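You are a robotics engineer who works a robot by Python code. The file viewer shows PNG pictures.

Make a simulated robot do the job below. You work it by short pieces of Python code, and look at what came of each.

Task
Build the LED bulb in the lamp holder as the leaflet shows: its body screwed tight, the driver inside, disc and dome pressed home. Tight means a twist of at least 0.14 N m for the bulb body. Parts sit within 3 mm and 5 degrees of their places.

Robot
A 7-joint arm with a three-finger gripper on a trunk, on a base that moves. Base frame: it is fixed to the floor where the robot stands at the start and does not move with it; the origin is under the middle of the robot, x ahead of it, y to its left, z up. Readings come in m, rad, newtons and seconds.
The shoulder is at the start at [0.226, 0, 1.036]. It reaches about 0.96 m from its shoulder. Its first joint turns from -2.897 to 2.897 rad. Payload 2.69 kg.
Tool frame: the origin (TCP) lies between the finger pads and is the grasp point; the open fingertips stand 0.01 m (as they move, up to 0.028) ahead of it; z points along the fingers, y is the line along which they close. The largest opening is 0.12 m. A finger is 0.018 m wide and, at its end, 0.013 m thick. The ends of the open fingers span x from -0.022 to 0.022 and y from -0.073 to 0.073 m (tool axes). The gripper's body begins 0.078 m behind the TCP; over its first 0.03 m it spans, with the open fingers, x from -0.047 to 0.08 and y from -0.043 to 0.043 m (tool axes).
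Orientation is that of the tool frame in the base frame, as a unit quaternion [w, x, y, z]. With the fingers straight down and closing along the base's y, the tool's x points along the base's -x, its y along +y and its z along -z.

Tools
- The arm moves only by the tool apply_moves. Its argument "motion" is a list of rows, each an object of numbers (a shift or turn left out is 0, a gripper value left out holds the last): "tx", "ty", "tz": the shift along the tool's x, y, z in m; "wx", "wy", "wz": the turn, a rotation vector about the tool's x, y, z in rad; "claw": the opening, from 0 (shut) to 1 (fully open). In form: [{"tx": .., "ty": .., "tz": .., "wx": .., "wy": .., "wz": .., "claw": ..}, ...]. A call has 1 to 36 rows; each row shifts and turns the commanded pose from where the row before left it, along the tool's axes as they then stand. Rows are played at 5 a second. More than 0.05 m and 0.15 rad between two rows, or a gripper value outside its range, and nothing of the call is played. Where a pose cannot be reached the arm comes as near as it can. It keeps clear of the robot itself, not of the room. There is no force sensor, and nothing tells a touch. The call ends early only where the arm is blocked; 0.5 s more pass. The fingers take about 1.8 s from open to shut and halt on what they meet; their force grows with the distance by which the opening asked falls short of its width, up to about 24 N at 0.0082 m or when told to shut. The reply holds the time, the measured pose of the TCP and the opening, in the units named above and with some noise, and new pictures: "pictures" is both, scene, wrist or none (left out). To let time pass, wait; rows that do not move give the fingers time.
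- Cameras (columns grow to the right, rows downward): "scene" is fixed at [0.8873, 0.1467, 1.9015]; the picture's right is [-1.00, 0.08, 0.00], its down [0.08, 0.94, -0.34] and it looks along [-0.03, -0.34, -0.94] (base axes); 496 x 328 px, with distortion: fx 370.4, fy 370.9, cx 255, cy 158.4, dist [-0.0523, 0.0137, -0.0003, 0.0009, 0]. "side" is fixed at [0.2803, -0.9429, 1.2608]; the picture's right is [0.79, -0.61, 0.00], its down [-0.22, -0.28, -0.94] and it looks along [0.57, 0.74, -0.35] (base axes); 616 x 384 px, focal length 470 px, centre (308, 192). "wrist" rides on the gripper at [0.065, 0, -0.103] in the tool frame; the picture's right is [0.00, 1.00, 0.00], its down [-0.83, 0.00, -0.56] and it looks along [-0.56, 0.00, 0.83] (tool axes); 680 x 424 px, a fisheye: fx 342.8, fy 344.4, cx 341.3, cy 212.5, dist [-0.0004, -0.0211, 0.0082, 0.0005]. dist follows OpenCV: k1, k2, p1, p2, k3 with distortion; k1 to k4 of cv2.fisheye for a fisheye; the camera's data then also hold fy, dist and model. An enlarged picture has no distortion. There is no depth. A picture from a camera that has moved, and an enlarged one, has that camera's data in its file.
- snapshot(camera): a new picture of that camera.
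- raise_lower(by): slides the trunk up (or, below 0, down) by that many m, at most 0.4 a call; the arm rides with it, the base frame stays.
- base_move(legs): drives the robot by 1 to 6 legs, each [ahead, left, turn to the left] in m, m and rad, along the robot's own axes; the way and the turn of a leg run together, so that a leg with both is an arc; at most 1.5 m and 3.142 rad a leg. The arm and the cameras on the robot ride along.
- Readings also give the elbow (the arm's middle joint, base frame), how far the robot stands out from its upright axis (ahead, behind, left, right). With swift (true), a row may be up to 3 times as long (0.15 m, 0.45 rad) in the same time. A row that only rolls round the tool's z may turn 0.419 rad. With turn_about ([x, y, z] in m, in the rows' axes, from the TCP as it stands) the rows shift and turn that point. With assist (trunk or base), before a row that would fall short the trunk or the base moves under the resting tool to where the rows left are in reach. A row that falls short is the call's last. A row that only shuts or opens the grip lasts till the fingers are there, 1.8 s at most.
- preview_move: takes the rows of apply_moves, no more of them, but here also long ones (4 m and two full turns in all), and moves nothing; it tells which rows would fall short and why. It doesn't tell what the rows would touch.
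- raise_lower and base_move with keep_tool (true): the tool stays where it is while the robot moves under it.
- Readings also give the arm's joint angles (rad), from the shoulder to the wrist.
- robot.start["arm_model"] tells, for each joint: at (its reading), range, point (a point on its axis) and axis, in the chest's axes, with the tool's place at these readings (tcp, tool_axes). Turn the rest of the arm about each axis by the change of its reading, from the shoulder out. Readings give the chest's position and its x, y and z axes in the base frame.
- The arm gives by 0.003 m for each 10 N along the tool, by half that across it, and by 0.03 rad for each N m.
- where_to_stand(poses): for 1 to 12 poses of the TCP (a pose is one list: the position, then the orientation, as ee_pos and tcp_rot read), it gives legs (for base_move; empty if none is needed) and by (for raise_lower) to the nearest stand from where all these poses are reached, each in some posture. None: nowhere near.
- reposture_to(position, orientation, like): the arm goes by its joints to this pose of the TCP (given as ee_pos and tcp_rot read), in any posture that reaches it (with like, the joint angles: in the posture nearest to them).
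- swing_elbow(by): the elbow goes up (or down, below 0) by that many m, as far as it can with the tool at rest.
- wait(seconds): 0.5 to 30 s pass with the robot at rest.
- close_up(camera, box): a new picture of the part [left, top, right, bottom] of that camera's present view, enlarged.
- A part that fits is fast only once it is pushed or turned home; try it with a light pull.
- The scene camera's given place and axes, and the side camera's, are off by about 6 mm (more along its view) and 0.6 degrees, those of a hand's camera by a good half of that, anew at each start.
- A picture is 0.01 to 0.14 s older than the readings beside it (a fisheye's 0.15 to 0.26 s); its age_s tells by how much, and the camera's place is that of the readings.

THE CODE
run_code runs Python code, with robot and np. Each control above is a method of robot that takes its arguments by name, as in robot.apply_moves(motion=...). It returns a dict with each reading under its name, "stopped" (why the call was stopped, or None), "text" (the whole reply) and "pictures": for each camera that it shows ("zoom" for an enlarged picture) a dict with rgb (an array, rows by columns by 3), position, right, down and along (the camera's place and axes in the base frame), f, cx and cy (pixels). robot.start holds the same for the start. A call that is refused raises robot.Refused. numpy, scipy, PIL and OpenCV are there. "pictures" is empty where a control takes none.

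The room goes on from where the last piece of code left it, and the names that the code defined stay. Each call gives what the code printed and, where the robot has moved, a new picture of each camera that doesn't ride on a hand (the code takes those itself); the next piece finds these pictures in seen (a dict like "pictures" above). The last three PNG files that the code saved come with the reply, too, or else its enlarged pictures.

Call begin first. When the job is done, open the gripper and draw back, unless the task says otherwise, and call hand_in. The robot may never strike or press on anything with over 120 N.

Request:
begin()

```text
The code runs in /workdir/runs/start0.
time_s: 0.0
ee_pos: [0.4931, 0.1662, 1.0655]
tcp_rot: [-0.001, 0.0, 1.0, 0.0]
finger_gap: 0.1203
joint angles: [-1.628, 1.773, 0.88, 2.126, 0.986, 2.011, 2.438]
elbow: [0.2369, 0.3492, 1.1302]
trunk travel left (down, up): [-0.613, 0.0]
robot x, y, heading: [-0.0006, 0.0002, 0.001]
stands out: [0.546, 0.306, 0.422, 0.306]
chest position: [0.1262, -0.0, 1.0373]
chest axes: [[1.0, 0.0, 0.0], [0.0, 1.0, 0.0], [0.0, 0.0, 1.0]]
at 0 s; pictures: scene, side
```

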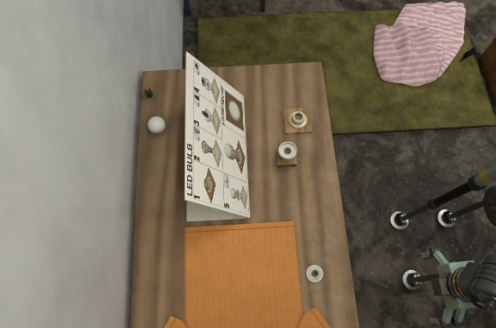

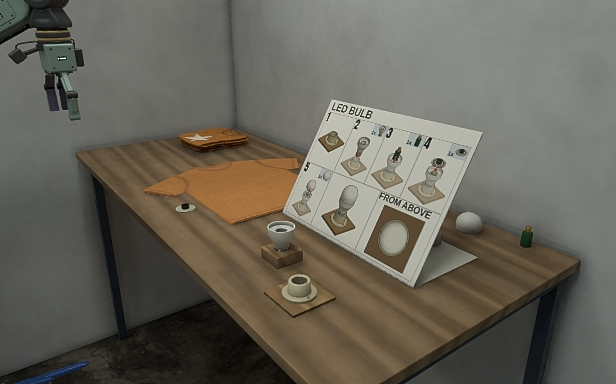

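```python
import json
print(robot.start.keys())
print({k:v for k,v in robot.start.items() if k not in('pictures',)})
from PIL import Image
def save(p,name,scale=1):
    im=Image.fromarray(p['rgb'] if isinstance(p,dict) else p)
    if scale!=1: im=im.resize((int(im.width*scale),int(im.height*scale)),Image.LANCZOS)
    im.save(name)
r=robot.close_up(camera='side',box=[280,90,490,290]); save(r['pictures']['zoom'],'a.png'); print({k:v for k,v in r['pictures']['zoom'].items() if k!='rgb'}, r['pictures']['zoom']['rgb'].shape)
r=robot.close_up(camera='side',box=[305,105,405,185]); save(r['pictures']['zoom'],'b.png')
r=robot.close_up(camera='side',box=[375,125,475,205]); save(r['pictures']['zoom'],'c.png')
```

```text
dict_keys(['stopped', 'text', 'time_s', 'ee_pos', 'tcp_rot', 'finger_gap', 'joint angles', 'elbow', 'trunk travel left (down, up)', 'robot x, y, heading', 'stands out', 'chest position', 'chest axes', 'pictures', 'arm_model'])
{'stopped': None, 'text': 'time_s: 0.0\nee_pos: [0.4931, 0.1662, 1.0655]\ntcp_rot: [-0.001, 0.0, 1.0, 0.0]\nfinger_gap: 0.1203\njoint angles: [-1.628, 1.773, 0.88, 2.126, 0.986, 2.011, 2.438]\nelbow: [0.2369, 0.3492, 1.1302]\ntrunk travel left (down, up): [-0.613, 0.0]\nrobot x, y, heading: [-0.0006, 0.0002, 0.001]\nstands out: [0.546, 0.306, 0.422, 0.306]\nchest position: [0.1262, -0.0, 1.0373]\nchest axes: [[1.0, 0.0, 0.0], [0.0, 1.0, 0.0], [0.0, 0.0, 1.0]]', 'time_s': 0.0, 'ee_pos': [0.4931, 0.1662, 1.0655], 'tcp_rot': [-0.001, 0.0, 1.0, 0.0], 'finger_gap': 0.1203, 'joint angles': [-1.628, 1.773, 0.88, 2.126, 0.986, 2.011, 2.438], 'elbow': [0.2369, 0.3492, 1.1302], 'trunk travel left (down, up)': [-0.613, 0.0], 'robot x, y, heading': [-0.0006, 0.0002, 0.001], 'stands out': [0.546, 0.306, 0.422, 0.306], 'chest position': [0.1262, -0.0, 1.0373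], 'chest axes': [[1.0, 0.0, 0.0], [0.0, 1.0, 0.0], [0.0, 0.0, 1.0]], 'arm_model': {'at': [-1.62892, 1.77238, 0.87965, 2.12511, 0.98698, 2.00992, 2.43892], 'range': [[-2.86234, 2.86234], [-1.15192, 2.16421], [-2.56563, 2.56563], [0.03491, 2.56563], [-2.86234, 2.86234], [-2.00713, 2.00713], [-3.00197, 3.00197]], 'point': [[0.1, 0.0, 0.1], [0.1, 0.0, 0.0], [0.0939, 0.1056, 0.0216], [0.1069, 0.3492, 0.0941], [0.1991, 0.3096, 0.1608], [0.3681, 0.1664, 0.265], [0.3682, 0.1663, 0.195]], 'axis': [[0.0, 0.0, -1.0], [0.9983, 0.0581, 0.0], [-0.0569, 0.9781, 0.2003], [0.6274, 0.1911, -0.7549], [0.6903, -0.5851, 0.4257], [0.6465, 0.7629, 0.0002], [0.0005, -0.0002, -1.0]], 'slides': [False, False, False, False, False, False, False], 'tcp': [0.3682, 0.1663, 0.0296], 'tool_axes': [[-1.0, 0.0003, -0.0005], [0.0003, 1.0, -0.0002], [0.0005, -0.0002, -1.0]]}}
{'position': array([ 0.2803, -0.9429,  1.2608]), 'right': array([ 0.7892, -0.6141,  0.    ]), 'down': array([-0.2169, -0.2788, -0.9355]), 'along': array([ 0.5745,  0.7383, -0.3532]), 'f': 902.0, 'cx': 160.2, 'cy': 195.8, 'age_s': 0.111} (384, 616, 3)
at 0 s; pictures: a.png, b.png, c.png
```

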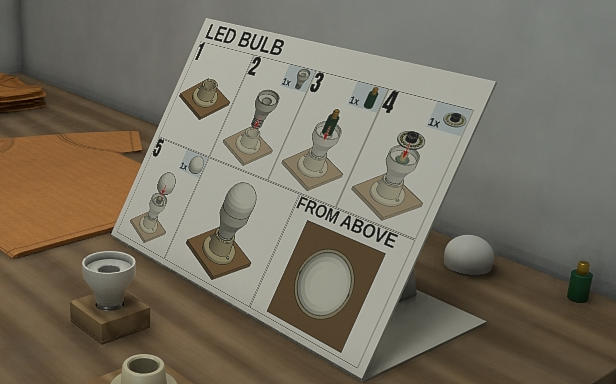

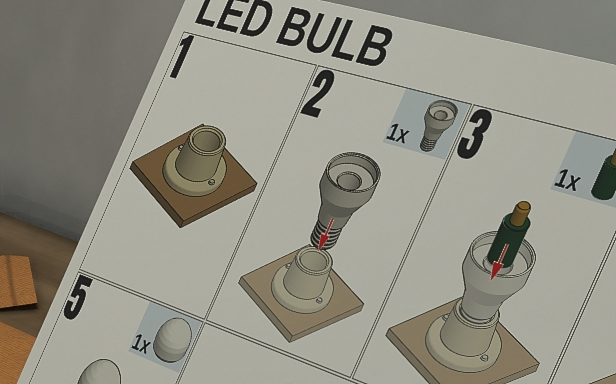

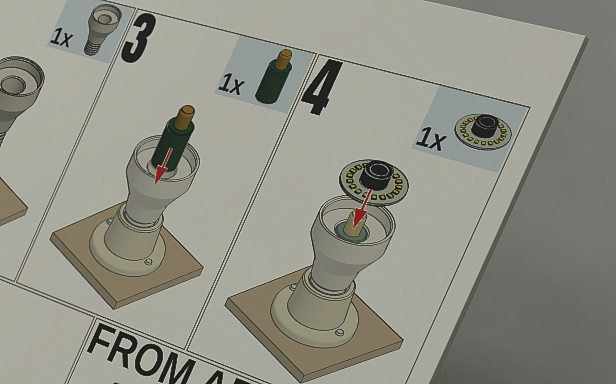

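```python
def zoom(cam,box,name=None):
    r=robot.close_up(camera=cam,box=box); p=r['pictures']['zoom']
    if name: save(p,name)
    return p
def montage(ps,name,cols=2):
    ims=[p['rgb'] if isinstance(p,dict) else p for p in ps]
    h=max(i.shape[0] for i in ims); w=max(i.shape[1] for i in ims)
    rows=(len(ims)+cols-1)//cols
    M=np.zeros((h*rows,w*cols,3),np.uint8)
    for k,i in enumerate(ims): M[(k//cols)*h:(k//cols)*h+i.shape[0],(k%cols)*w:(k%cols)*w+i.shape[1]]=i
    Image.fromarray(M).save(name)
S={}
S['l5']=zoom('side',[280,160,380,240])
S['body']=zoom('side',[232,212,334,276])
S['holder']=zoom('side',[250,258,352,322])
S['disc']=zoom('side',[134,175,236,239])
S['dome']=zoom('side',[445,198,547,262])
S['above']=zoom('side',[340,190,450,280])
montage([S[k] for k in ['l5','body','holder','disc','dome','above']],'a.png')
T={}
T['holder']=zoom('scene',[256,92,339,147])
T['body']=zoom('scene',[246,125,329,180])
T['disc']=zoom('scene',[274,246,357,301])
T['dome']=zoom('scene',[112,82,195,137])
montage(list(T.values()),'b.png')
r=robot.snapshot(camera='wrist'); save(r['pictures']['wrist'],'c.png'); print({k:v for k,v in r['pictures']['wrist'].items() if k!='rgb'})
for D in (S,T):
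  for k in D: print(k,D[k]['f'],D[k]['cx'],D[k]['cy'])
```

```text
{'position': array([0.431 , 0.1663, 1.1693]), 'right': array([-0.0058,  1.    , -0.0016]), 'down': array([0.8305, 0.0056, 0.5569]), 'along': array([ 0.5569,  0.0019, -0.8305]), 'f': 342.8, 'cx': 341.3, 'cy': 212.5, 'fy': 344.4, 'dist': array([-0.0004, -0.0211,  0.0082,  0.0005]), 'model': 'fisheye', 'age_s': 0.188}
l5 2255.1 202.4 153.6
body 2818.9 458.0 -120.0
holder 2818.9 350.0 -396.0
disc 2818.9 1046.0 102.0
dome 2818.9 -820.0 -36.0
above 2004.5 -63.2 8.5
holder 2177.2 -2.6 391.1
body 2180.6 56.0 196.8
disc 2133.8 -104.0 -505.7
dome 2157.0 843.8 448.7
at 0 s; pictures: a.png, b.png, c.png
```

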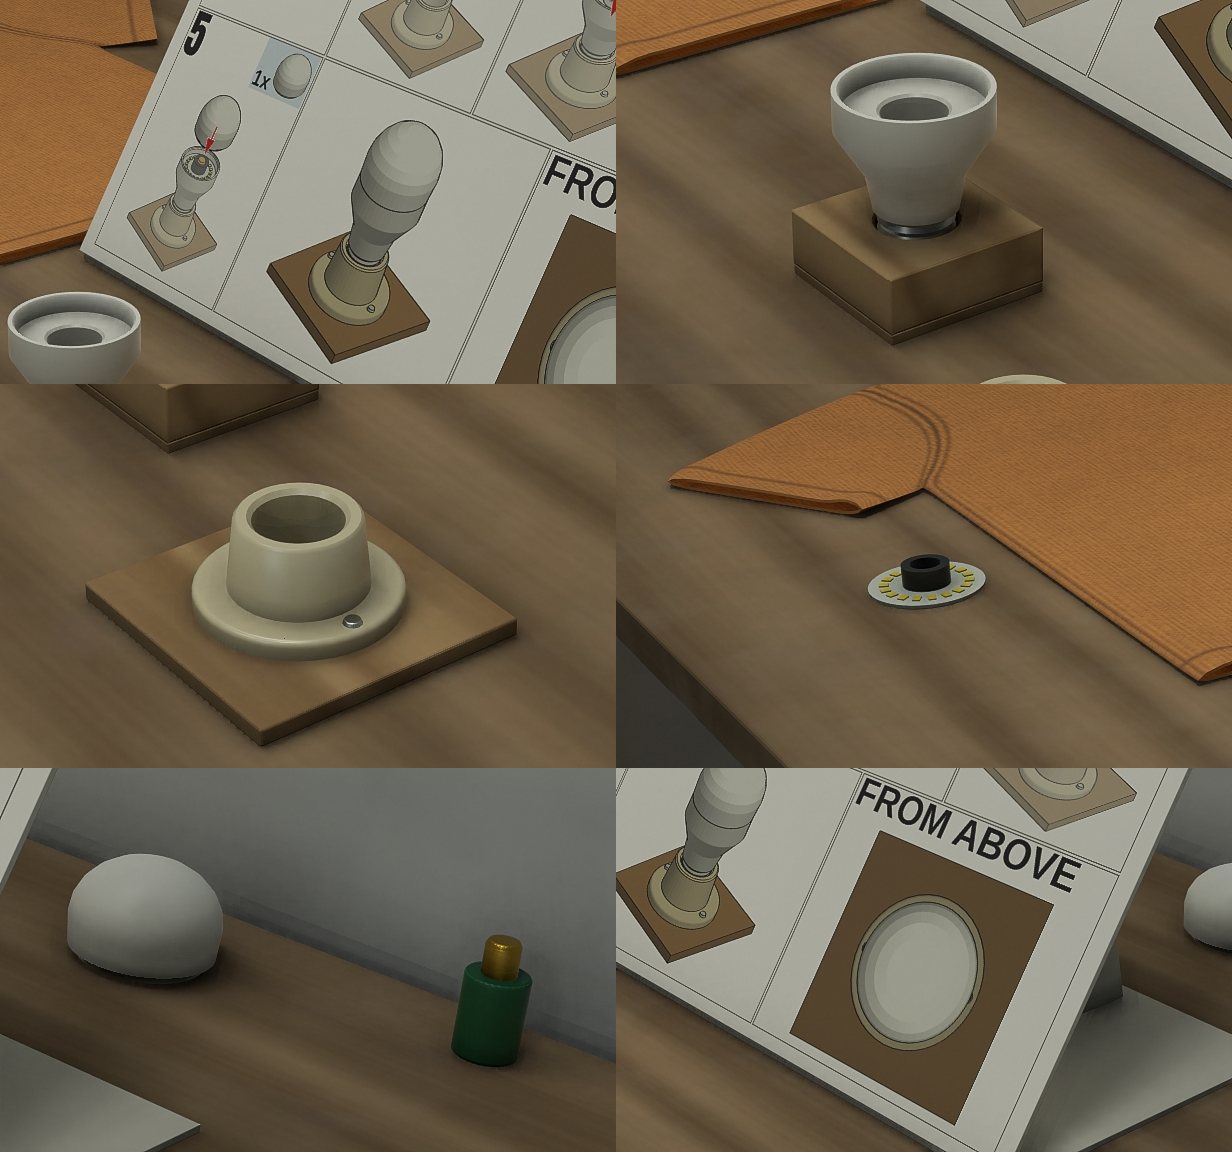

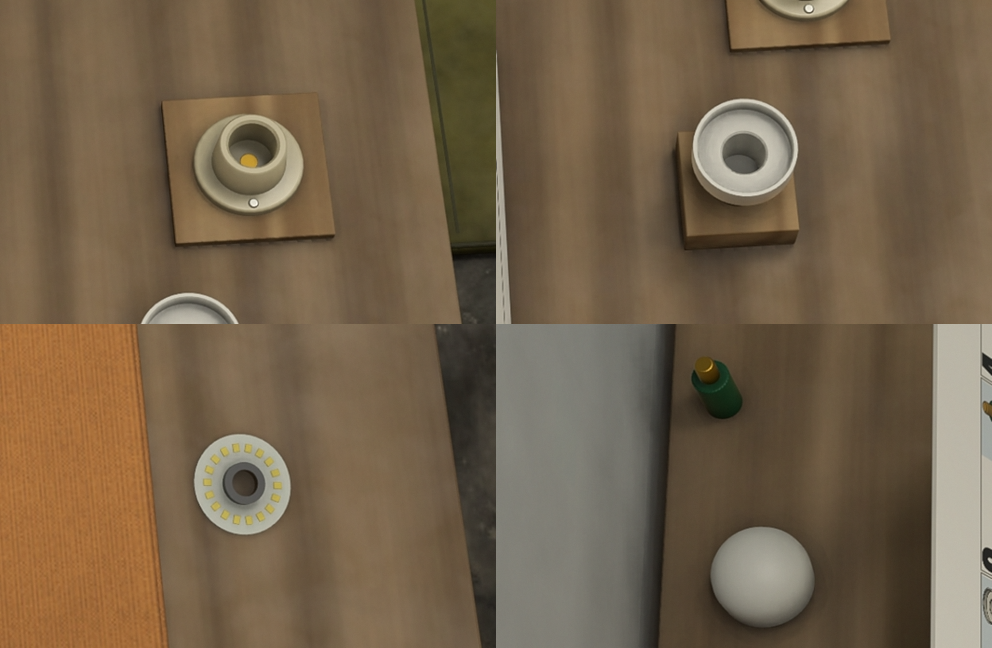

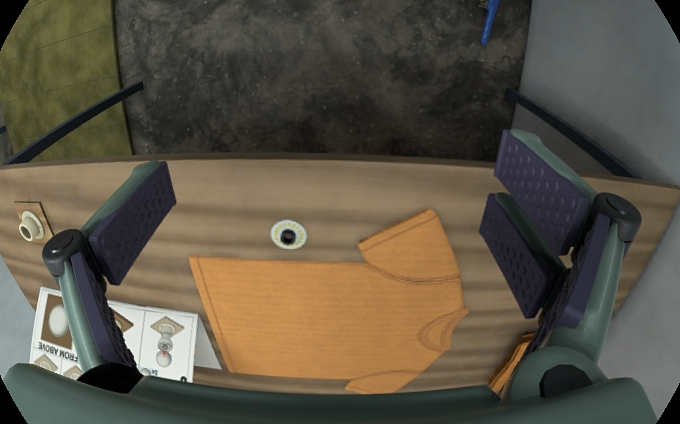

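```python
import cv2
from scipy.spatial.transform import Rotation as Rot
def ray(p,u,v):
    f=p['f']; fy=p.get('fy',f)
    x=(u-p['cx'])/f; y=(v-p['cy'])/fy
    if p.get('model')=='fisheye':
        K=np.eye(3); pt=cv2.fisheye.undistortPoints(np.array([[[x,y]]],float),K,np.array(p['dist'],float)); x,y=pt[0,0]
    elif p.get('dist') is not None:
        pt=cv2.undistortPoints(np.array([[[x,y]]],float),np.eye(3),np.array(p['dist'],float)); x,y=pt[0,0]
    d=np.array(p['along'])+x*np.array(p['right'])+y*np.array(p['down'])
    return np.array(p['position'],float),d/np.linalg.norm(d)
def proj(p,X):
    X=np.atleast_2d(np.array(X,float))-np.array(p['position'])
    c=np.stack([X@p['right'],X@p['down'],X@p['along']],1)
    f=p['f']; fy=p.get('fy',f)
    x=c[:,0]/c[:,2]; y=c[:,1]/c[:,2]
    if p.get('model')=='fisheye':
        r=np.hypot(c[:,0],c[:,1]); th=np.arctan2(r,c[:,2]); k=p['dist']
        td=th*(1+k[0]*th**2+k[1]*th**4+k[2]*th**6+k[3]*th**8)
        x=c[:,0]/np.maximum(r,1e-12)*td; y=c[:,1]/np.maximum(r,1e-12)*td
    elif p.get('dist') is not None:
        k=p['dist']; r2=x*x+y*y; s=1+k[0]*r2+k[1]*r2*r2+k[4]*r2**3
        x,y=x*s+2*k[2]*x*y+k[3]*(r2+2*x*x), y*s+k[2]*(r2+2*y*y)+2*k[3]*x*y
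    return np.stack([p['cx']+f*x,p['cy']+fy*y],1)
def tri(obs):
    A=np.zeros((3,3));b=np.zeros(3); R=[ray(*o) for o in obs]
    for o,d in R:
        M=np.eye(3)-np.outer(d,d);A+=M;b+=M@o
    X=np.linalg.solve(A,b)
    return X,[round(float(np.linalg.norm(np.cross(X-o,d))),4) for o,d in R]
def onz(p,u,v,z):
    o,d=ray(p,u,v); return o+d*(z-o[2])/d[2]
np.set_printoptions(precision=4,suppress=True)
print(T['body']['rgb'].shape)
print('body top',tri([(S['body'],914-616,87),(T['body'],745-496,148)]))
print('holder top',tri([(S['holder'],297,514-384),(T['holder'],253,144)]))
print('disc hub top',tri([(S['disc'],926-616,563-384),(T['disc'],244,483-324)]))
print('driver top',tri([(S['dome'],503,941-768),(T['dome'],705-496,365-324)]))
print('dome ctr',tri([(S['dome'],145,915-768),(T['dome'],762-496,576-324)]))
print('holder plate corners')
print(tri([(S['holder'],262,732-384),(T['holder'],317,93)]))
print(tri([(S['holder'],86,586-384),(T['holder'],334,235)]))
print(tri([(S['holder'],517,622-384),(T['holder'],162,101)]))
s0=robot.start['pictures']
print('leaflet top corners',tri([(s0['side'],331,99),(s0['scene'],185,200)]),tri([(s0['side'],483,132),(s0['scene'],186,52)]))
print('leaflet bottom',tri([(s0['side'],282,213),(s0['scene'],250,217)]),tri([(s0['side'],414,287),(s0['scene'],243,96)]))
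print('table corner',tri([(s0['side'],580,261),(s0['scene'],143,71)]))
```

```text
(324, 496, 3)
body top (array([ 0.756 , -0.2458,  0.8701]), [0.0001, 0.0001])
holder top (array([ 0.7035, -0.3737,  0.8304]), [0.0003, 0.0003])
disc hub top (array([0.7115, 0.1105, 0.8123]), [0.0024, 0.0024])
driver top (array([ 1.1933, -0.5162,  0.8413]), [0.0052, 0.0052])
dome ctr (array([ 1.1668, -0.394 ,  0.8155]), [0.0046, 0.0046])
holder plate corners
(array([ 0.6583, -0.4174,  0.7999]), [0.0004, 0.0004])
(array([ 0.66  , -0.3286,  0.8006]), [0.0005, 0.0005])
(array([ 0.747 , -0.4201,  0.8002]), [0.0012, 0.0012])
leaflet top corners (array([ 1.0316, -0.068 ,  1.0682]), [0.0004, 0.0004]) (array([ 1.0256, -0.4845,  1.0627]), [0.0053, 0.0053])
leaflet bottom (array([ 0.883 , -0.0667,  0.805 ]), [0.0014, 0.0014]) (array([ 0.8773, -0.4816,  0.8011]), [0.0031, 0.0031])
table corner (array([ 1.2209, -0.6175,  0.7952]), [0.0047, 0.0047])
at 0 s; pictures: none, as the robot has not moved
```

```python
p=zoom('scene',[330,140,496,328]); save(p,'a.png',2)
p=zoom('scene',[160,0,496,160]); save(p,'b.png',2)
p=zoom('side',[0,0,200,140]); save(p,'c.png',1.5)
sc=s0['scene']
for n,(u,v,z) in dict(c1=(400,220,0.05),c2=(445,218,0.05),c3=(410,280,0.05),pink=(376,60,0),pink2=(400,86,0),pink3=(465,10,0),carpet=(330,133,0),carpet2=(198,20,0),carpet3=(480,128,0),leg=(263,10,0),tf1=(322,62,0.793),tf2=(358,326,0.793),tb=(130,326,0.793),tc=(143,71,0.793),lb=(187,220,0.793)).items(): print(n,onz(sc,u,v,z))
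```

```text
c1 [ 0.128  -0.1338  0.05  ]
c2 [-0.1056 -0.1227  0.05  ]
c3 [0.1403 0.1568 0.05  ]
pink [ 0.0398 -1.1176  0.    ]
pink2 [-0.067  -0.9265  0.    ]
pink3 [-0.6298 -1.4588 -0.    ]
carpet [ 0.3967 -0.6592  0.    ]
carpet2 [ 1.1131 -1.51   -0.    ]
carpet3 [-0.4711 -0.6196  0.    ]
leg [ 0.6923 -1.5538  0.    ]
tf1 [ 0.5869 -0.5968  0.793 ]
tf2 [0.611  0.2596 0.793 ]
tb [1.2408 0.2077 0.793 ]
tc [ 1.2183 -0.6141  0.793 ]
lb [ 1.0742 -0.0763  0.793 ]
at 0 s; pictures: a.png, b.png, c.png
```

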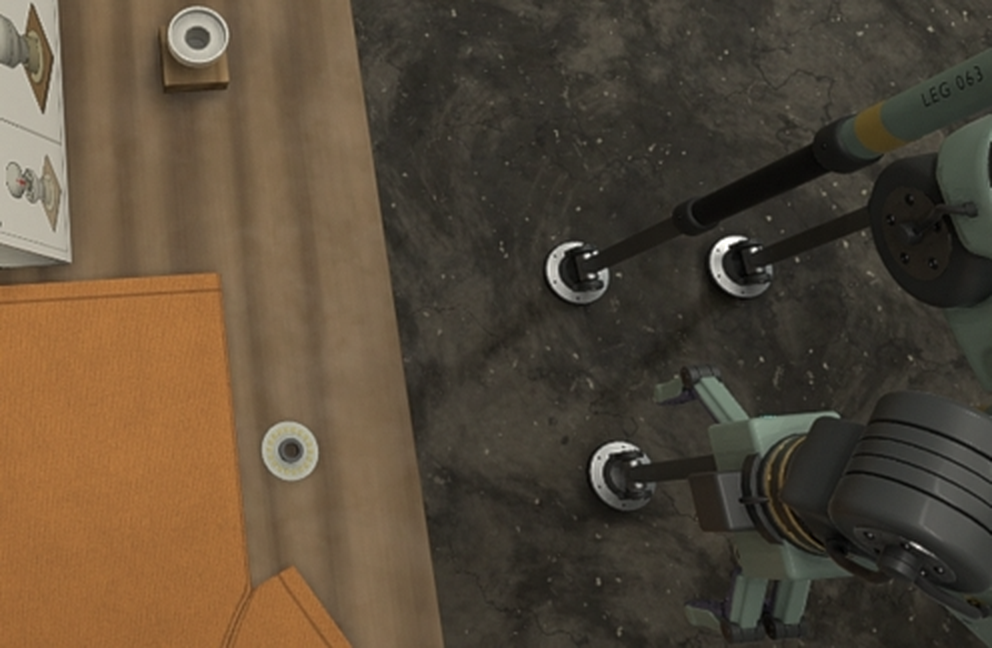

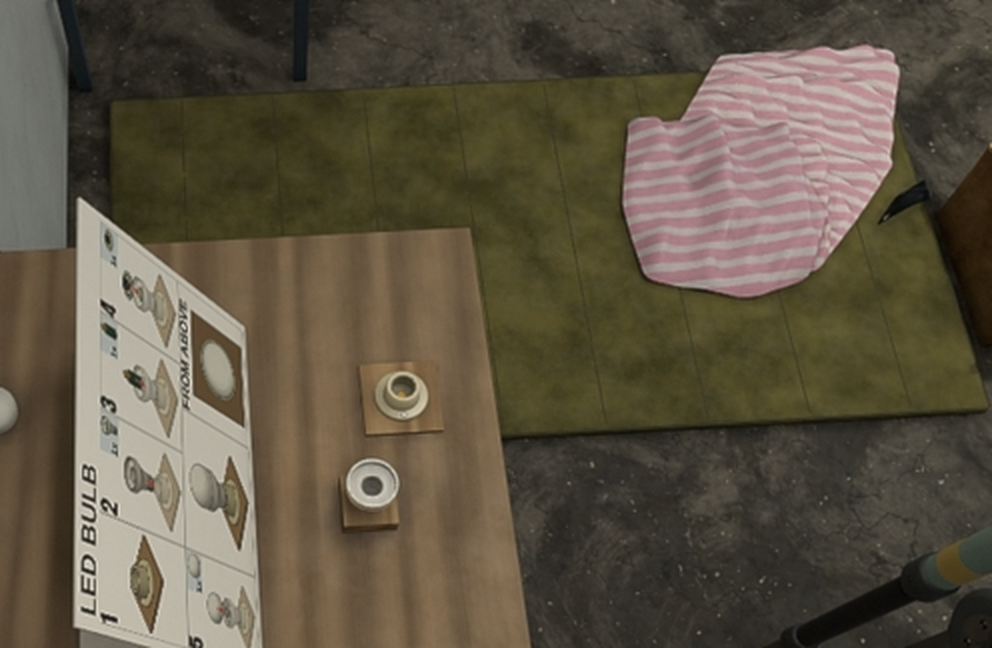

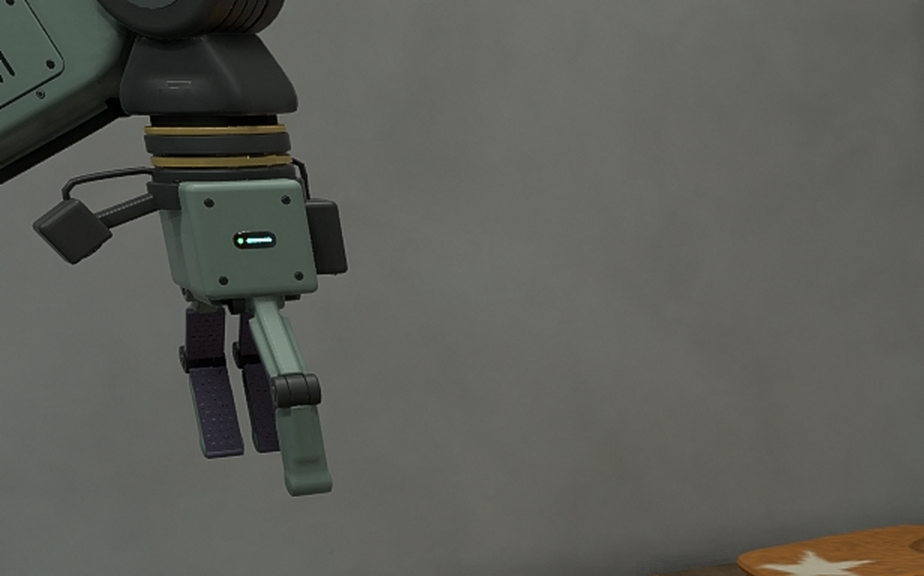

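```python
def q2R(q): return Rot.from_quat([q[1],q[2],q[3],q[0]]).as_matrix()
def R2q(R):
    q=Rot.from_matrix(R).as_quat(); return [float(q[3]),float(q[0]),float(q[1]),float(q[2])]
R0=np.diag([-1.,1,-1])
def Rz(a): return Rot.from_rotvec([0,0,a]).as_matrix()
def Rdown(yaw=0): return Rz(yaw)@R0
last=dict(robot.start)
def upd(r):
    global last
    if 'ee_pos' in r: last=r
    return r
def cur(): return np.array(last['ee_pos']),q2R(last['tcp_rot'])
def yaw_of(R): 
    M=R@R0.T; return float(np.arctan2(M[1,0]-M[0,1],M[0,0]+M[1,1]))
def tilt_of(R): return R[:2,2]
def show(r=None):
    r=r or last; R=q2R(r['tcp_rot'])
    print('t',r['time_s'],'pos',np.array(r['ee_pos']),'yaw %.3f'%yaw_of(R),'tilt',tilt_of(R),'gap',r['finger_gap'],'q',r['joint angles'],'elbow',r['elbow'],'stop',r['stopped'])
AM=robot.start['arm_model']
def fk(q,chest=None):
    M=np.eye(4); pts=[]
    for i in range(7):
        p=np.array(AM['point'][i]); a=np.array(AM['axis'][i]); a=a/np.linalg.norm(a)
        pts.append(M[:3,:3]@p+M[:3,3])
        R=Rot.from_rotvec(a*(q[i]-AM['at'][i])).as_matrix(); A=np.eye(4); A[:3,:3]=R; A[:3,3]=p-R@p
        M=M@A
    t=M[:3,:3]@np.array(AM['tcp'])+M[:3,3]; Rt=M[:3,:3]@np.array(AM['tool_axes']).T
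    pts=np.array(pts)
    if chest is not None:
        c,Rc=chest; pts=pts@Rc.T+c; t=Rc@t+c; Rt=Rc@Rt
    return t,Rt,pts
def chest_now(): return np.array(last['chest position']),np.array(last['chest axes']).T
r=upd(robot.base_move(legs=[[0.03,-0.28,0]])); print(r['text'])
for i in range(4):
    r=upd(robot.wait(seconds=0.5)); show(); print(r['robot x, y, heading'],r['chest position'])
r=robot.snapshot(camera='wrist'); save(r['pictures']['wrist'],'c.png'); print(r.keys())
print(robot.where_to_stand(poses=[[1.167,-0.394,0.825,0,0,1,0],[1.19,-0.516,0.83,0,0,1,0]])['text'])
```

```text
time_s: 2.9
ee_pos: [0.5242, -0.112, 1.0662]
tcp_rot: [-0.001, 0.0, 1.0, 0.0]
finger_gap: 0.1203
joint angles: [-1.628, 1.773, 0.88, 2.126, 0.988, 2.011, 2.438]
elbow: [0.2626, 0.0677, 1.1296]
trunk travel left (down, up): [-0.613, 0.0]
robot x, y, heading: [0.0295, -0.2769, 0.0]
stands out: [0.546, 0.306, 0.422, 0.306]
chest position: [0.156, -0.2783, 1.0359]
chest axes: [[1.0, 0.0, -0.0001], [0.0, 1.0, 0.0], [0.0001, 0.0, 1.0]]
t 3.4 pos [ 0.5242 -0.1123  1.0662] yaw 0.000 tilt [-0.002  0.   ] gap 0.1203 q [-1.628, 1.772, 0.88, 2.126, 0.986, 2.011, 2.438] elbow [0.2626, 0.0677, 1.1296] stop None
[0.0296, -0.2771, 0.0] [0.156, -0.2785, 1.036]
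t 3.9 pos [ 0.5242 -0.1123  1.0662] yaw 0.000 tilt [-0.002  0.   ] gap 0.1203 q [-1.628, 1.772, 0.88, 2.126, 0.986, 2.011, 2.438] elbow [0.2626, 0.0677, 1.1296] stop None
[0.0296, -0.2772, 0.0] [0.156, -0.2786, 1.036]
t 4.4 pos [ 0.5242 -0.1123  1.0662] yaw 0.000 tilt [-0.002  0.   ] gap 0.1203 q [-1.628, 1.773, 0.88, 2.126, 0.986, 2.011, 2.438] elbow [0.2626, 0.0677, 1.1296] stop None
[0.0296, -0.2772, 0.0] [0.156, -0.2786, 1.036]
t 4.9 pos [ 0.5242 -0.1123  1.0662] yaw 0.000 tilt [-0.002  0.   ] gap 0.1203 q [-1.628, 1.773, 0.88, 2.126, 0.986, 2.011, 2.438] elbow [0.2626, 0.0677, 1.1296] stop None
[0.0296, -0.2772, 0.0] [0.156, -0.2786, 1.036]
dict_keys(['stopped', 'text', 'taken', 'pictures'])
legs: [[0.45, 0.075, 0.0]]
by: 0.0
at 5 s; pictures: scene, side, c.png
```

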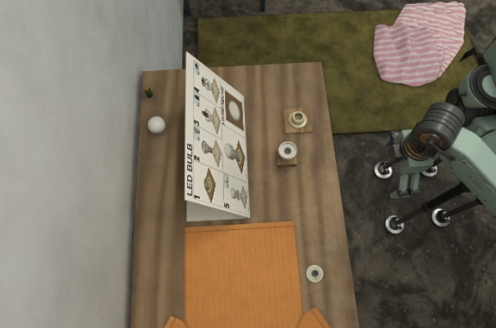

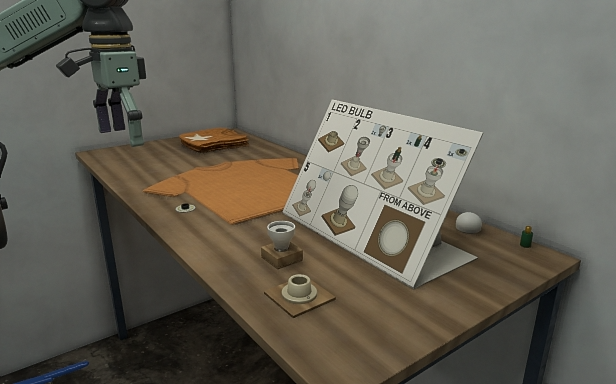

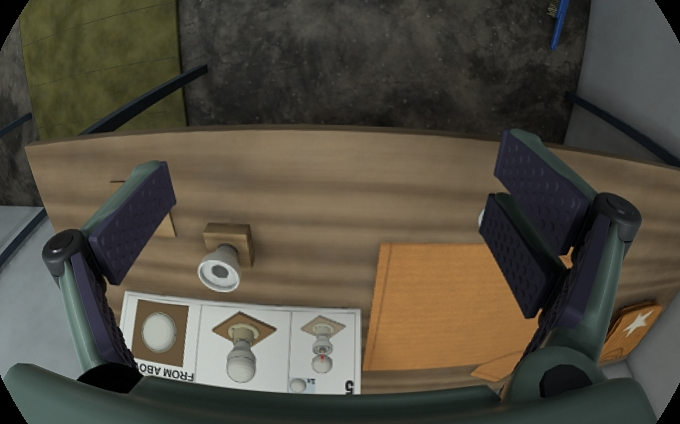

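```python
for P in ([1.167,-0.394,0.825],[1.19,-0.516,0.83],[1.0,-0.28,0.83],[0.9,-0.28,0.83],[0.95,-0.28,0.83],[0.7,-0.374,0.88]):
    print(P,robot.where_to_stand(poses=[P+[0,0,1,0]])['text'].replace('\n',' '))
def rows_to(p0,R_0,p1,R_1,claw=None,step=0.03,astep=0.12,n=None):
    p0=np.array(p0,float);p1=np.array(p1,float)
    rv=Rot.from_matrix(R_0.T@R_1).as_rotvec()
    if n is None: n=max(1,int(np.ceil(np.linalg.norm(p1-p0)/step-1e-9)),int(np.ceil(np.linalg.norm(rv)/astep-1e-9)))
    rows=[];R=R_0.copy()
    for i in range(n):
        d=R.T@((p1-p0)/n); w=rv/n
        row=dict(tx=float(d[0]),ty=float(d[1]),tz=float(d[2]),wx=float(w[0]),wy=float(w[1]),wz=float(w[2]))
        if claw is not None: row['claw']=float(claw)
        rows.append(row); R=R@Rot.from_rotvec(w).as_matrix()
    return rows
p,R=cur()
for P in ([0.9,-0.28,0.83],[0.95,-0.28,0.83],[0.74,-0.246,0.98]):
    print(robot.preview_move(motion=rows_to(p,R,P,R0,n=8))['text'])
```

```text
[1.167, -0.394, 0.825] legs: [[0.375, 0.0, 0.0]] by: 0.0
[1.19, -0.516, 0.83] legs: [[0.45, 0.075, 0.0]] by: 0.0
[1.0, -0.28, 0.83] legs: [[0.225, 0.0, 0.0]] by: 0.0
[0.9, -0.28, 0.83] legs: [[0.075, 0.0, 0.0]] by: 0.0
[0.95, -0.28, 0.83] legs: [[0.15, 0.0, 0.0]] by: 0.0
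[0.7, -0.374, 0.88] legs: [] by: 0.0
every row is in reach
every row is in reach
every row is in reach
at 5 s; pictures: scene, side
```

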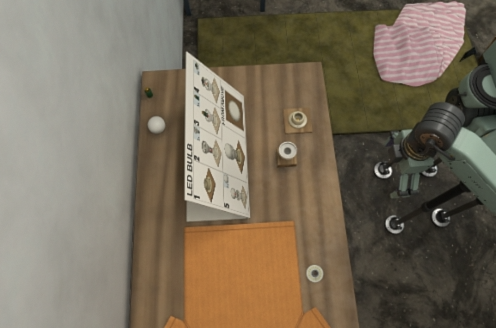

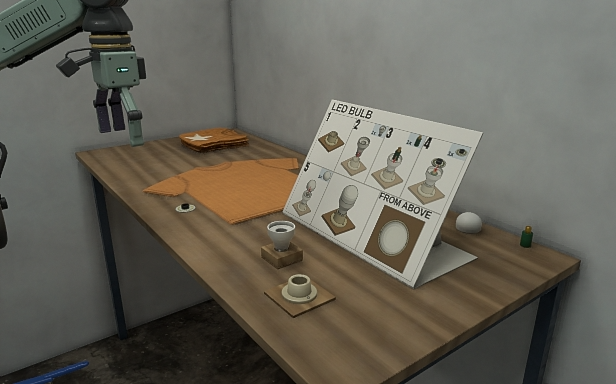

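```python
cmd=[cur()[0].copy(),R0.copy()]
def play(rows,pictures='none',**kw):
    out=None
    for i in range(0,len(rows),36):
        out=upd(robot.apply_moves(motion=rows[i:i+36],**({} if pictures=='none' else dict(pictures=pictures)),**kw))
        if out['stopped']: print('STOPPED',out['stopped']); break
    return out
def goto(p,R=None,claw=None,step=0.03,astep=0.12,n=None,src='meas'):
    global cmd
    p0,R_0=cur() if src=='meas' else cmd
    if R is None: R=cmd[1]
    rows=rows_to(p0,R_0,p,R,claw,step,astep,n)
    r=play(rows); cmd=[np.array(p,float),R.copy()]
    return r
def snap(name=None,cam='wrist'):
    p=robot.snapshot(camera=cam)['pictures'][cam]
    if name: save(p,name)
    return p
r=goto([0.756,-0.246,0.97],R0); show(); print(r['text'])
upd(robot.wait(seconds=0.5)); show()
w=snap('c.png')
print(proj(w,[[0.756,-0.2458,0.8701],[0.7035,-0.3737,0.8304]]))
```

```text
t 7.4 pos [ 0.7562 -0.2476  0.9698] yaw 0.002 tilt [-0.002  0.002] gap 0.1203 q [-0.956, 1.885, 1.414, 1.693, 1.236, 1.684, 2.361] elbow [0.4832, -0.0207, 1.1544] stop None
time_s: 7.4
ee_pos: [0.7562, -0.2476, 0.9698]
tcp_rot: [-0.001, -0.001, 1.0, 0.001]
finger_gap: 0.1203
joint angles: [-0.956, 1.885, 1.414, 1.693, 1.236, 1.684, 2.361]
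elbow: [0.4832, -0.0207, 1.1544]
joints allow a turn about the tool's z of: [0.698, -5.411]
trunk travel left (down, up): [-0.613, 0.0]
robot x, y, heading: [0.0296, -0.2772, 0.0]
stands out: [0.779, 0.306, 0.331, 0.306]
chest position: [0.1554, -0.279, 1.0372]
chest axes: [[1.0, 0.0001, 0.0001], [-0.0001, 1.0, -0.0001], [-0.0001, 0.0001, 1.0]]
t 7.9 pos [ 0.7564 -0.2471  0.9702] yaw 0.000 tilt [0.    0.002] gap 0.1203 q [-0.96, 1.885, 1.41, 1.695, 1.237, 1.682, 2.361] elbow [0.4804, -0.0186, 1.1537] stop None
[[343.2732 113.6357]
 [169.5132  39.8433]]
at 8 s; pictures: scene, side, c.png
```

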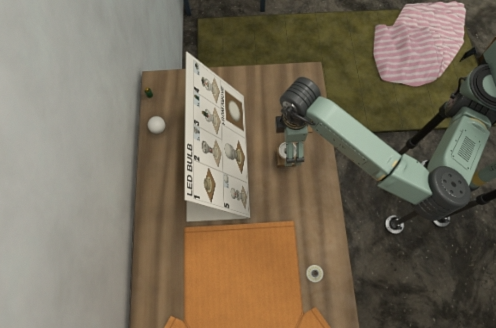

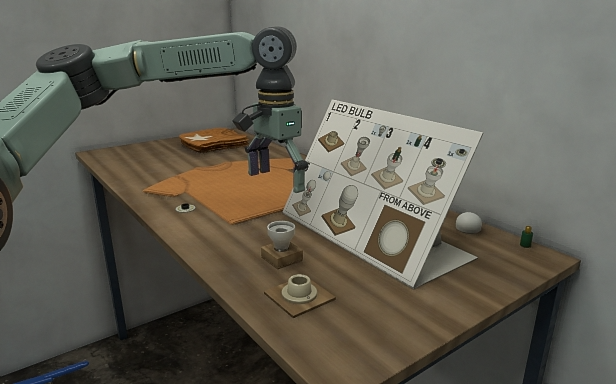

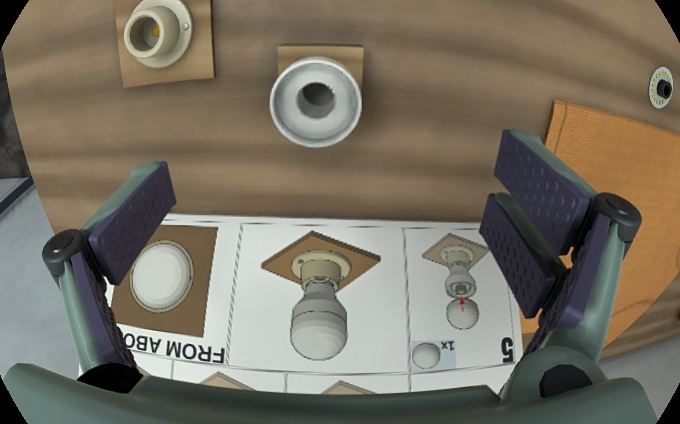

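```python
def wcam(r=None):
    p,R=cur() if r is None else (np.array(r['ee_pos']),q2R(r['tcp_rot']))
    return p,R
print({k:v for k,v in w.items() if k!='rgb'})
p,R=cur(); print(R.T@(w['position']-p),R.T@w['right'],R.T@w['down'],R.T@w['along'])
z=zoom('wrist',[250,45,382,160],'a.png'); print({k:v for k,v in z.items() if k!='rgb'},z['rgb'].shape)
z2=zoom('wrist',[100,0,230,90],'b.png'); print({k:v for k,v in z2.items() if k!='rgb'},z2['rgb'].shape)
```

```text
{'position': array([ 0.6923, -0.2475,  1.073 ]), 'right': array([-0.0055,  1.    ,  0.0007]), 'down': array([0.8302, 0.0042, 0.5575]), 'along': array([ 0.5575,  0.0036, -0.8302]), 'f': 342.8, 'cx': 341.3, 'cy': 212.5, 'fy': 344.4, 'dist': array([-0.0004, -0.0211,  0.0082,  0.0005]), 'model': 'fisheye', 'age_s': 0.196}
[ 0.0641 -0.0002 -0.1028] [0.0055 1.     0.0013] [-0.8302  0.0053 -0.5575] [-0.5575  0.0019  0.8302]
{'position': array([ 0.6923, -0.2475,  1.073 ]), 'right': array([-0.0055,  1.    ,  0.0007]), 'down': array([0.8302, 0.0042, 0.5575]), 'along': array([ 0.5575,  0.0036, -0.8302]), 'f': 1588.7, 'cx': 473.3, 'cy': 894.5, 'age_s': 0.196} (680, 680, 3)
{'position': array([ 0.6923, -0.2475,  1.073 ]), 'right': array([-0.0055,  1.    ,  0.0007]), 'down': array([0.8302, 0.0042, 0.5575]), 'along': array([ 0.5575,  0.0036, -0.8302]), 'f': 984.5, 'cx': 1027.4, 'cy': 980.5, 'age_s': 0.196} (680, 680, 3)
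at 8 s; pictures: a.png, b.png
```

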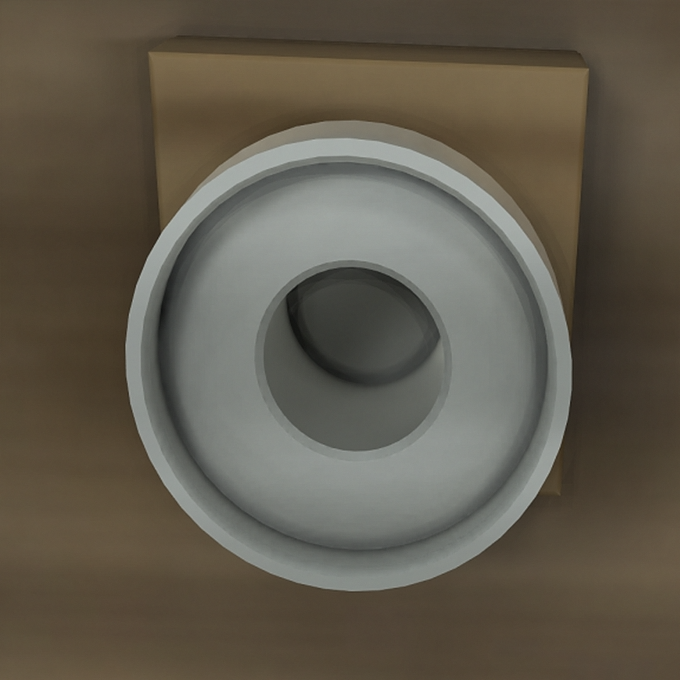

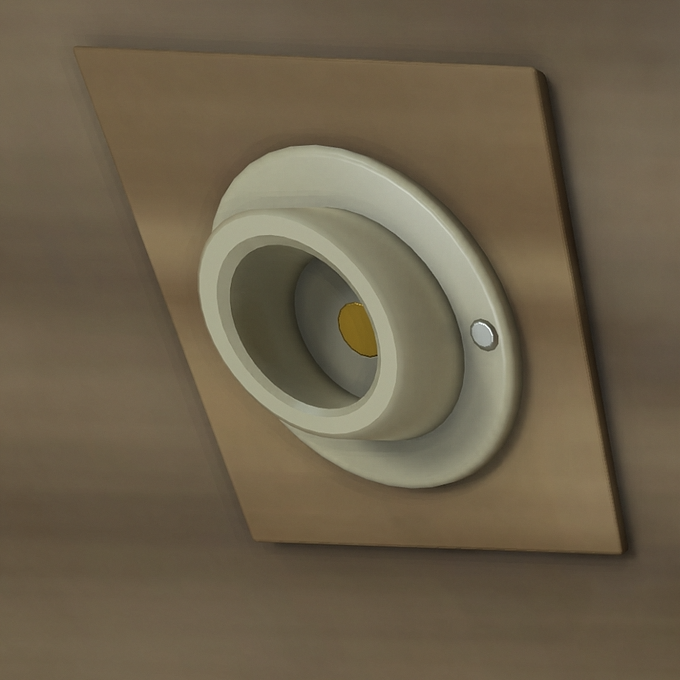

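```python
def zoom_at(X,half=0.04,cam='wrist',name=None,base=None):
    b=base if base is not None else snap(cam=cam)
    X=np.array(X,float); d=np.linalg.norm(X-b['position'])
    u,v=proj(b,X)[0]; h=max(b['f']*half/d,20)
    H,W=b['rgb'].shape[:2]
    box=[max(0,u-h),max(0,v-h),min(W,u+h),min(H,v+h)]
    if box[2]-box[0]<10 or box[3]-box[1]<10: return None
    z=zoom(cam,[int(round(x)) for x in box],name)
    z['tcp']=cur()
    return z
def turn(dz,step=0.35,claw=None):
    # roll about tool z
    global cmd
    n=int(np.ceil(abs(dz)/step)); rows=[dict(wz=float(dz/n)) for i in range(n)]
    if claw is not None:
        for r in rows: r['claw']=claw
    r=play(rows); cmd[1]=cmd[1]@Rz(dz); return r
def settle(t=0.5): return upd(robot.wait(seconds=t))
B0=onz(w,316,102,0.870); H0=onz(w,145,33,0.830); print(B0,H0)
views=[]
def grab(tag):
    settle(); b=snap()
    v=dict(tag=tag,full=b,tcp=cur(),r=last)
    for k,X in (('B',B0),('H',H0)):
        u,vv=proj(b,X)[0]
        if 50<u<630 and 25<vv<380: v[k]=zoom_at(X,0.04,base=b)
    views.append(v); show(); return v
grab('b0')
goto([B0[0],B0[1],0.95]); 
for i in range(4):
    grab('b%d'%i)
    if i<3: turn(-1.57)
goto([H0[0],H0[1],0.93])
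for i in range(4):
    grab('h%d'%i)
    if i<3: turn(1.57)
montage([cv2.resize(v['full']['rgb'],(510,318)) for v in views],'a.png',3)
```

```text
[ 0.7485 -0.2624  0.87  ] [ 0.6943 -0.3951  0.83  ]
t 8.4 pos [ 0.7563 -0.2472  0.9701] yaw 0.000 tilt [0.    0.002] gap 0.1203 q [-0.96, 1.885, 1.41, 1.696, 1.237, 1.682, 2.361] elbow [0.4804, -0.0186, 1.1537] stop None
t 9.5 pos [ 0.7484 -0.2619  0.9505] yaw 0.000 tilt [0.    0.002] gap 0.1203 q [-0.955, 1.868, 1.429, 1.752, 1.253, 1.649, 2.309] elbow [0.4827, -0.0188, 1.1483] stop None
t 11.5 pos [ 0.7482 -0.2624  0.9504] yaw 1.571 tilt [-0.0014  0.0014] gap 0.1203 q [-0.962, 1.929, 1.48, 1.752, 1.204, 1.59, 0.759] elbow [0.4761, -0.0242, 1.1628] stop None
t 13.4 pos [ 0.7479 -0.2619  0.9502] yaw 3.140 tilt [ 0.002 -0.   ] gap 0.1203 q [-0.962, 1.932, 1.478, 1.754, 1.203, 1.592, -0.812] elbow [0.4763, -0.0241, 1.1651] stop None
t 15.4 pos [ 0.7487 -0.2624  0.9499] yaw -1.576 tilt [0.0028 0.0028] gap 0.1203 q [-0.962, 1.929, 1.478, 1.756, 1.206, 1.59, -2.381] elbow [0.4763, -0.0241, 1.1651] stop None
t 17.3 pos [ 0.6951 -0.3976  0.9288] yaw -1.571 tilt [ 0.0042 -0.0042] gap 0.1203 q [-0.754, 1.957, 1.499, 1.92, 1.185, 1.499, -2.737] elbow [0.5221, -0.0768, 1.1732] stop None
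t 19.2 pos [ 0.6943 -0.3947  0.9292] yaw -3.140 tilt [ 0.    -0.002] gap 0.1203 q [-0.733, 1.801, 1.386, 1.915, 1.292, 1.66, -1.218] elbow [0.54, -0.072, 1.1246] stop None
t 21.1 pos [ 0.6944 -0.3947  0.9306] yaw 1.574 tilt [ 0.     -0.0028] gap 0.1203 q [-0.721, 1.745, 1.344, 1.911, 1.325, 1.719, 0.34] elbow [0.5448, -0.0718, 1.1031] stop None
t 23.0 pos [ 0.6949 -0.3945  0.9311] yaw 0.002 tilt [-0.002 -0.002] gap 0.1203 q [-0.717, 1.731, 1.339, 1.911, 1.337, 1.731, 1.906] elbow [0.5469, -0.0739, 1.1007] stop None
at 23 s; pictures: scene, side, a.png
```

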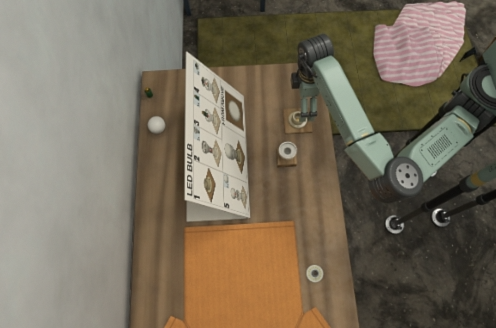

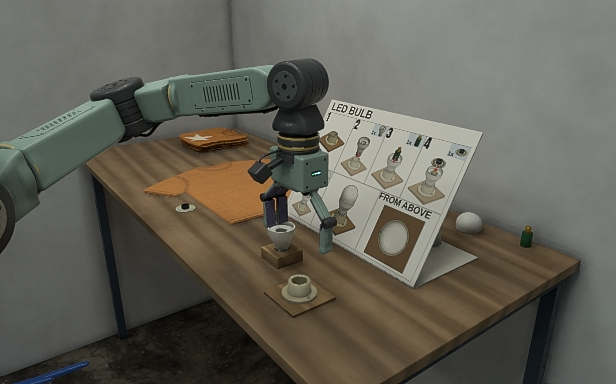

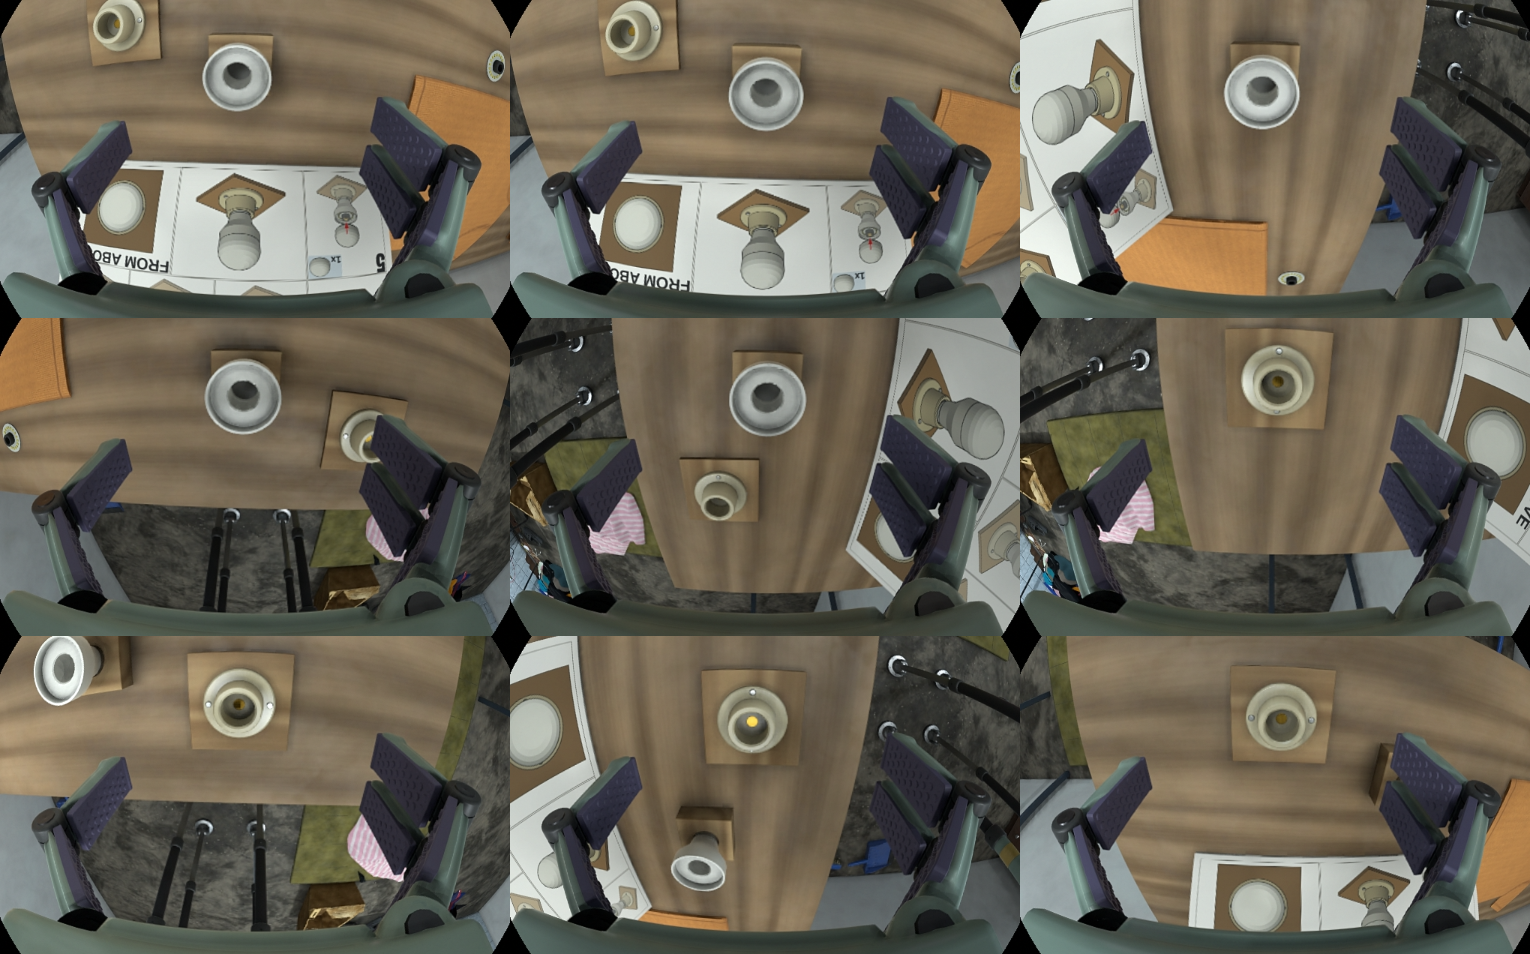

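```python
from scipy.ndimage import map_coordinates, gaussian_filter
from scipy.optimize import least_squares
def circ(c,r,n=90,ax=None):
    a=np.linspace(0,2*np.pi,n,endpoint=False)
    P=np.stack([r*np.cos(a),r*np.sin(a),0*a],1)
    if ax is not None: P=P@ax.T
    return np.array(c)+P
def draw(p,circles=(),pts=(),col=(255,0,0)):
    im=p['rgb'].copy()
    for c in circles:
        for u,v in proj(p,c if isinstance(c,np.ndarray) and c.ndim==2 else circ(*c)):
            if abs(u)<1e4 and abs(v)<1e4: cv2.circle(im,(int(round(u)),int(round(v))),1,col,-1)
    for u,v in pts: cv2.circle(im,(int(round(u)),int(round(v))),1,(0,255,0),-1)
    return im
montage([cv2.resize(draw(v['B'],[(B0,0.028)]),(500,500)) for v in views if v.get('B') is not None],'a.png',3)
montage([cv2.resize(draw(v['H'],[(H0,0.019)]),(500,500)) for v in views if v.get('H') is not None],'b.png',3)
print([(v['tag'],'B' in v,'H' in v) for v in views])
```

```text
[('b0', True, True), ('b0', True, True), ('b1', True, False), ('b2', True, True), ('b3', True, True), ('h0', False, True), ('h1', True, True), ('h2', True, True), ('h3', True, True)]
at 23 s; pictures: a.png, b.png
```

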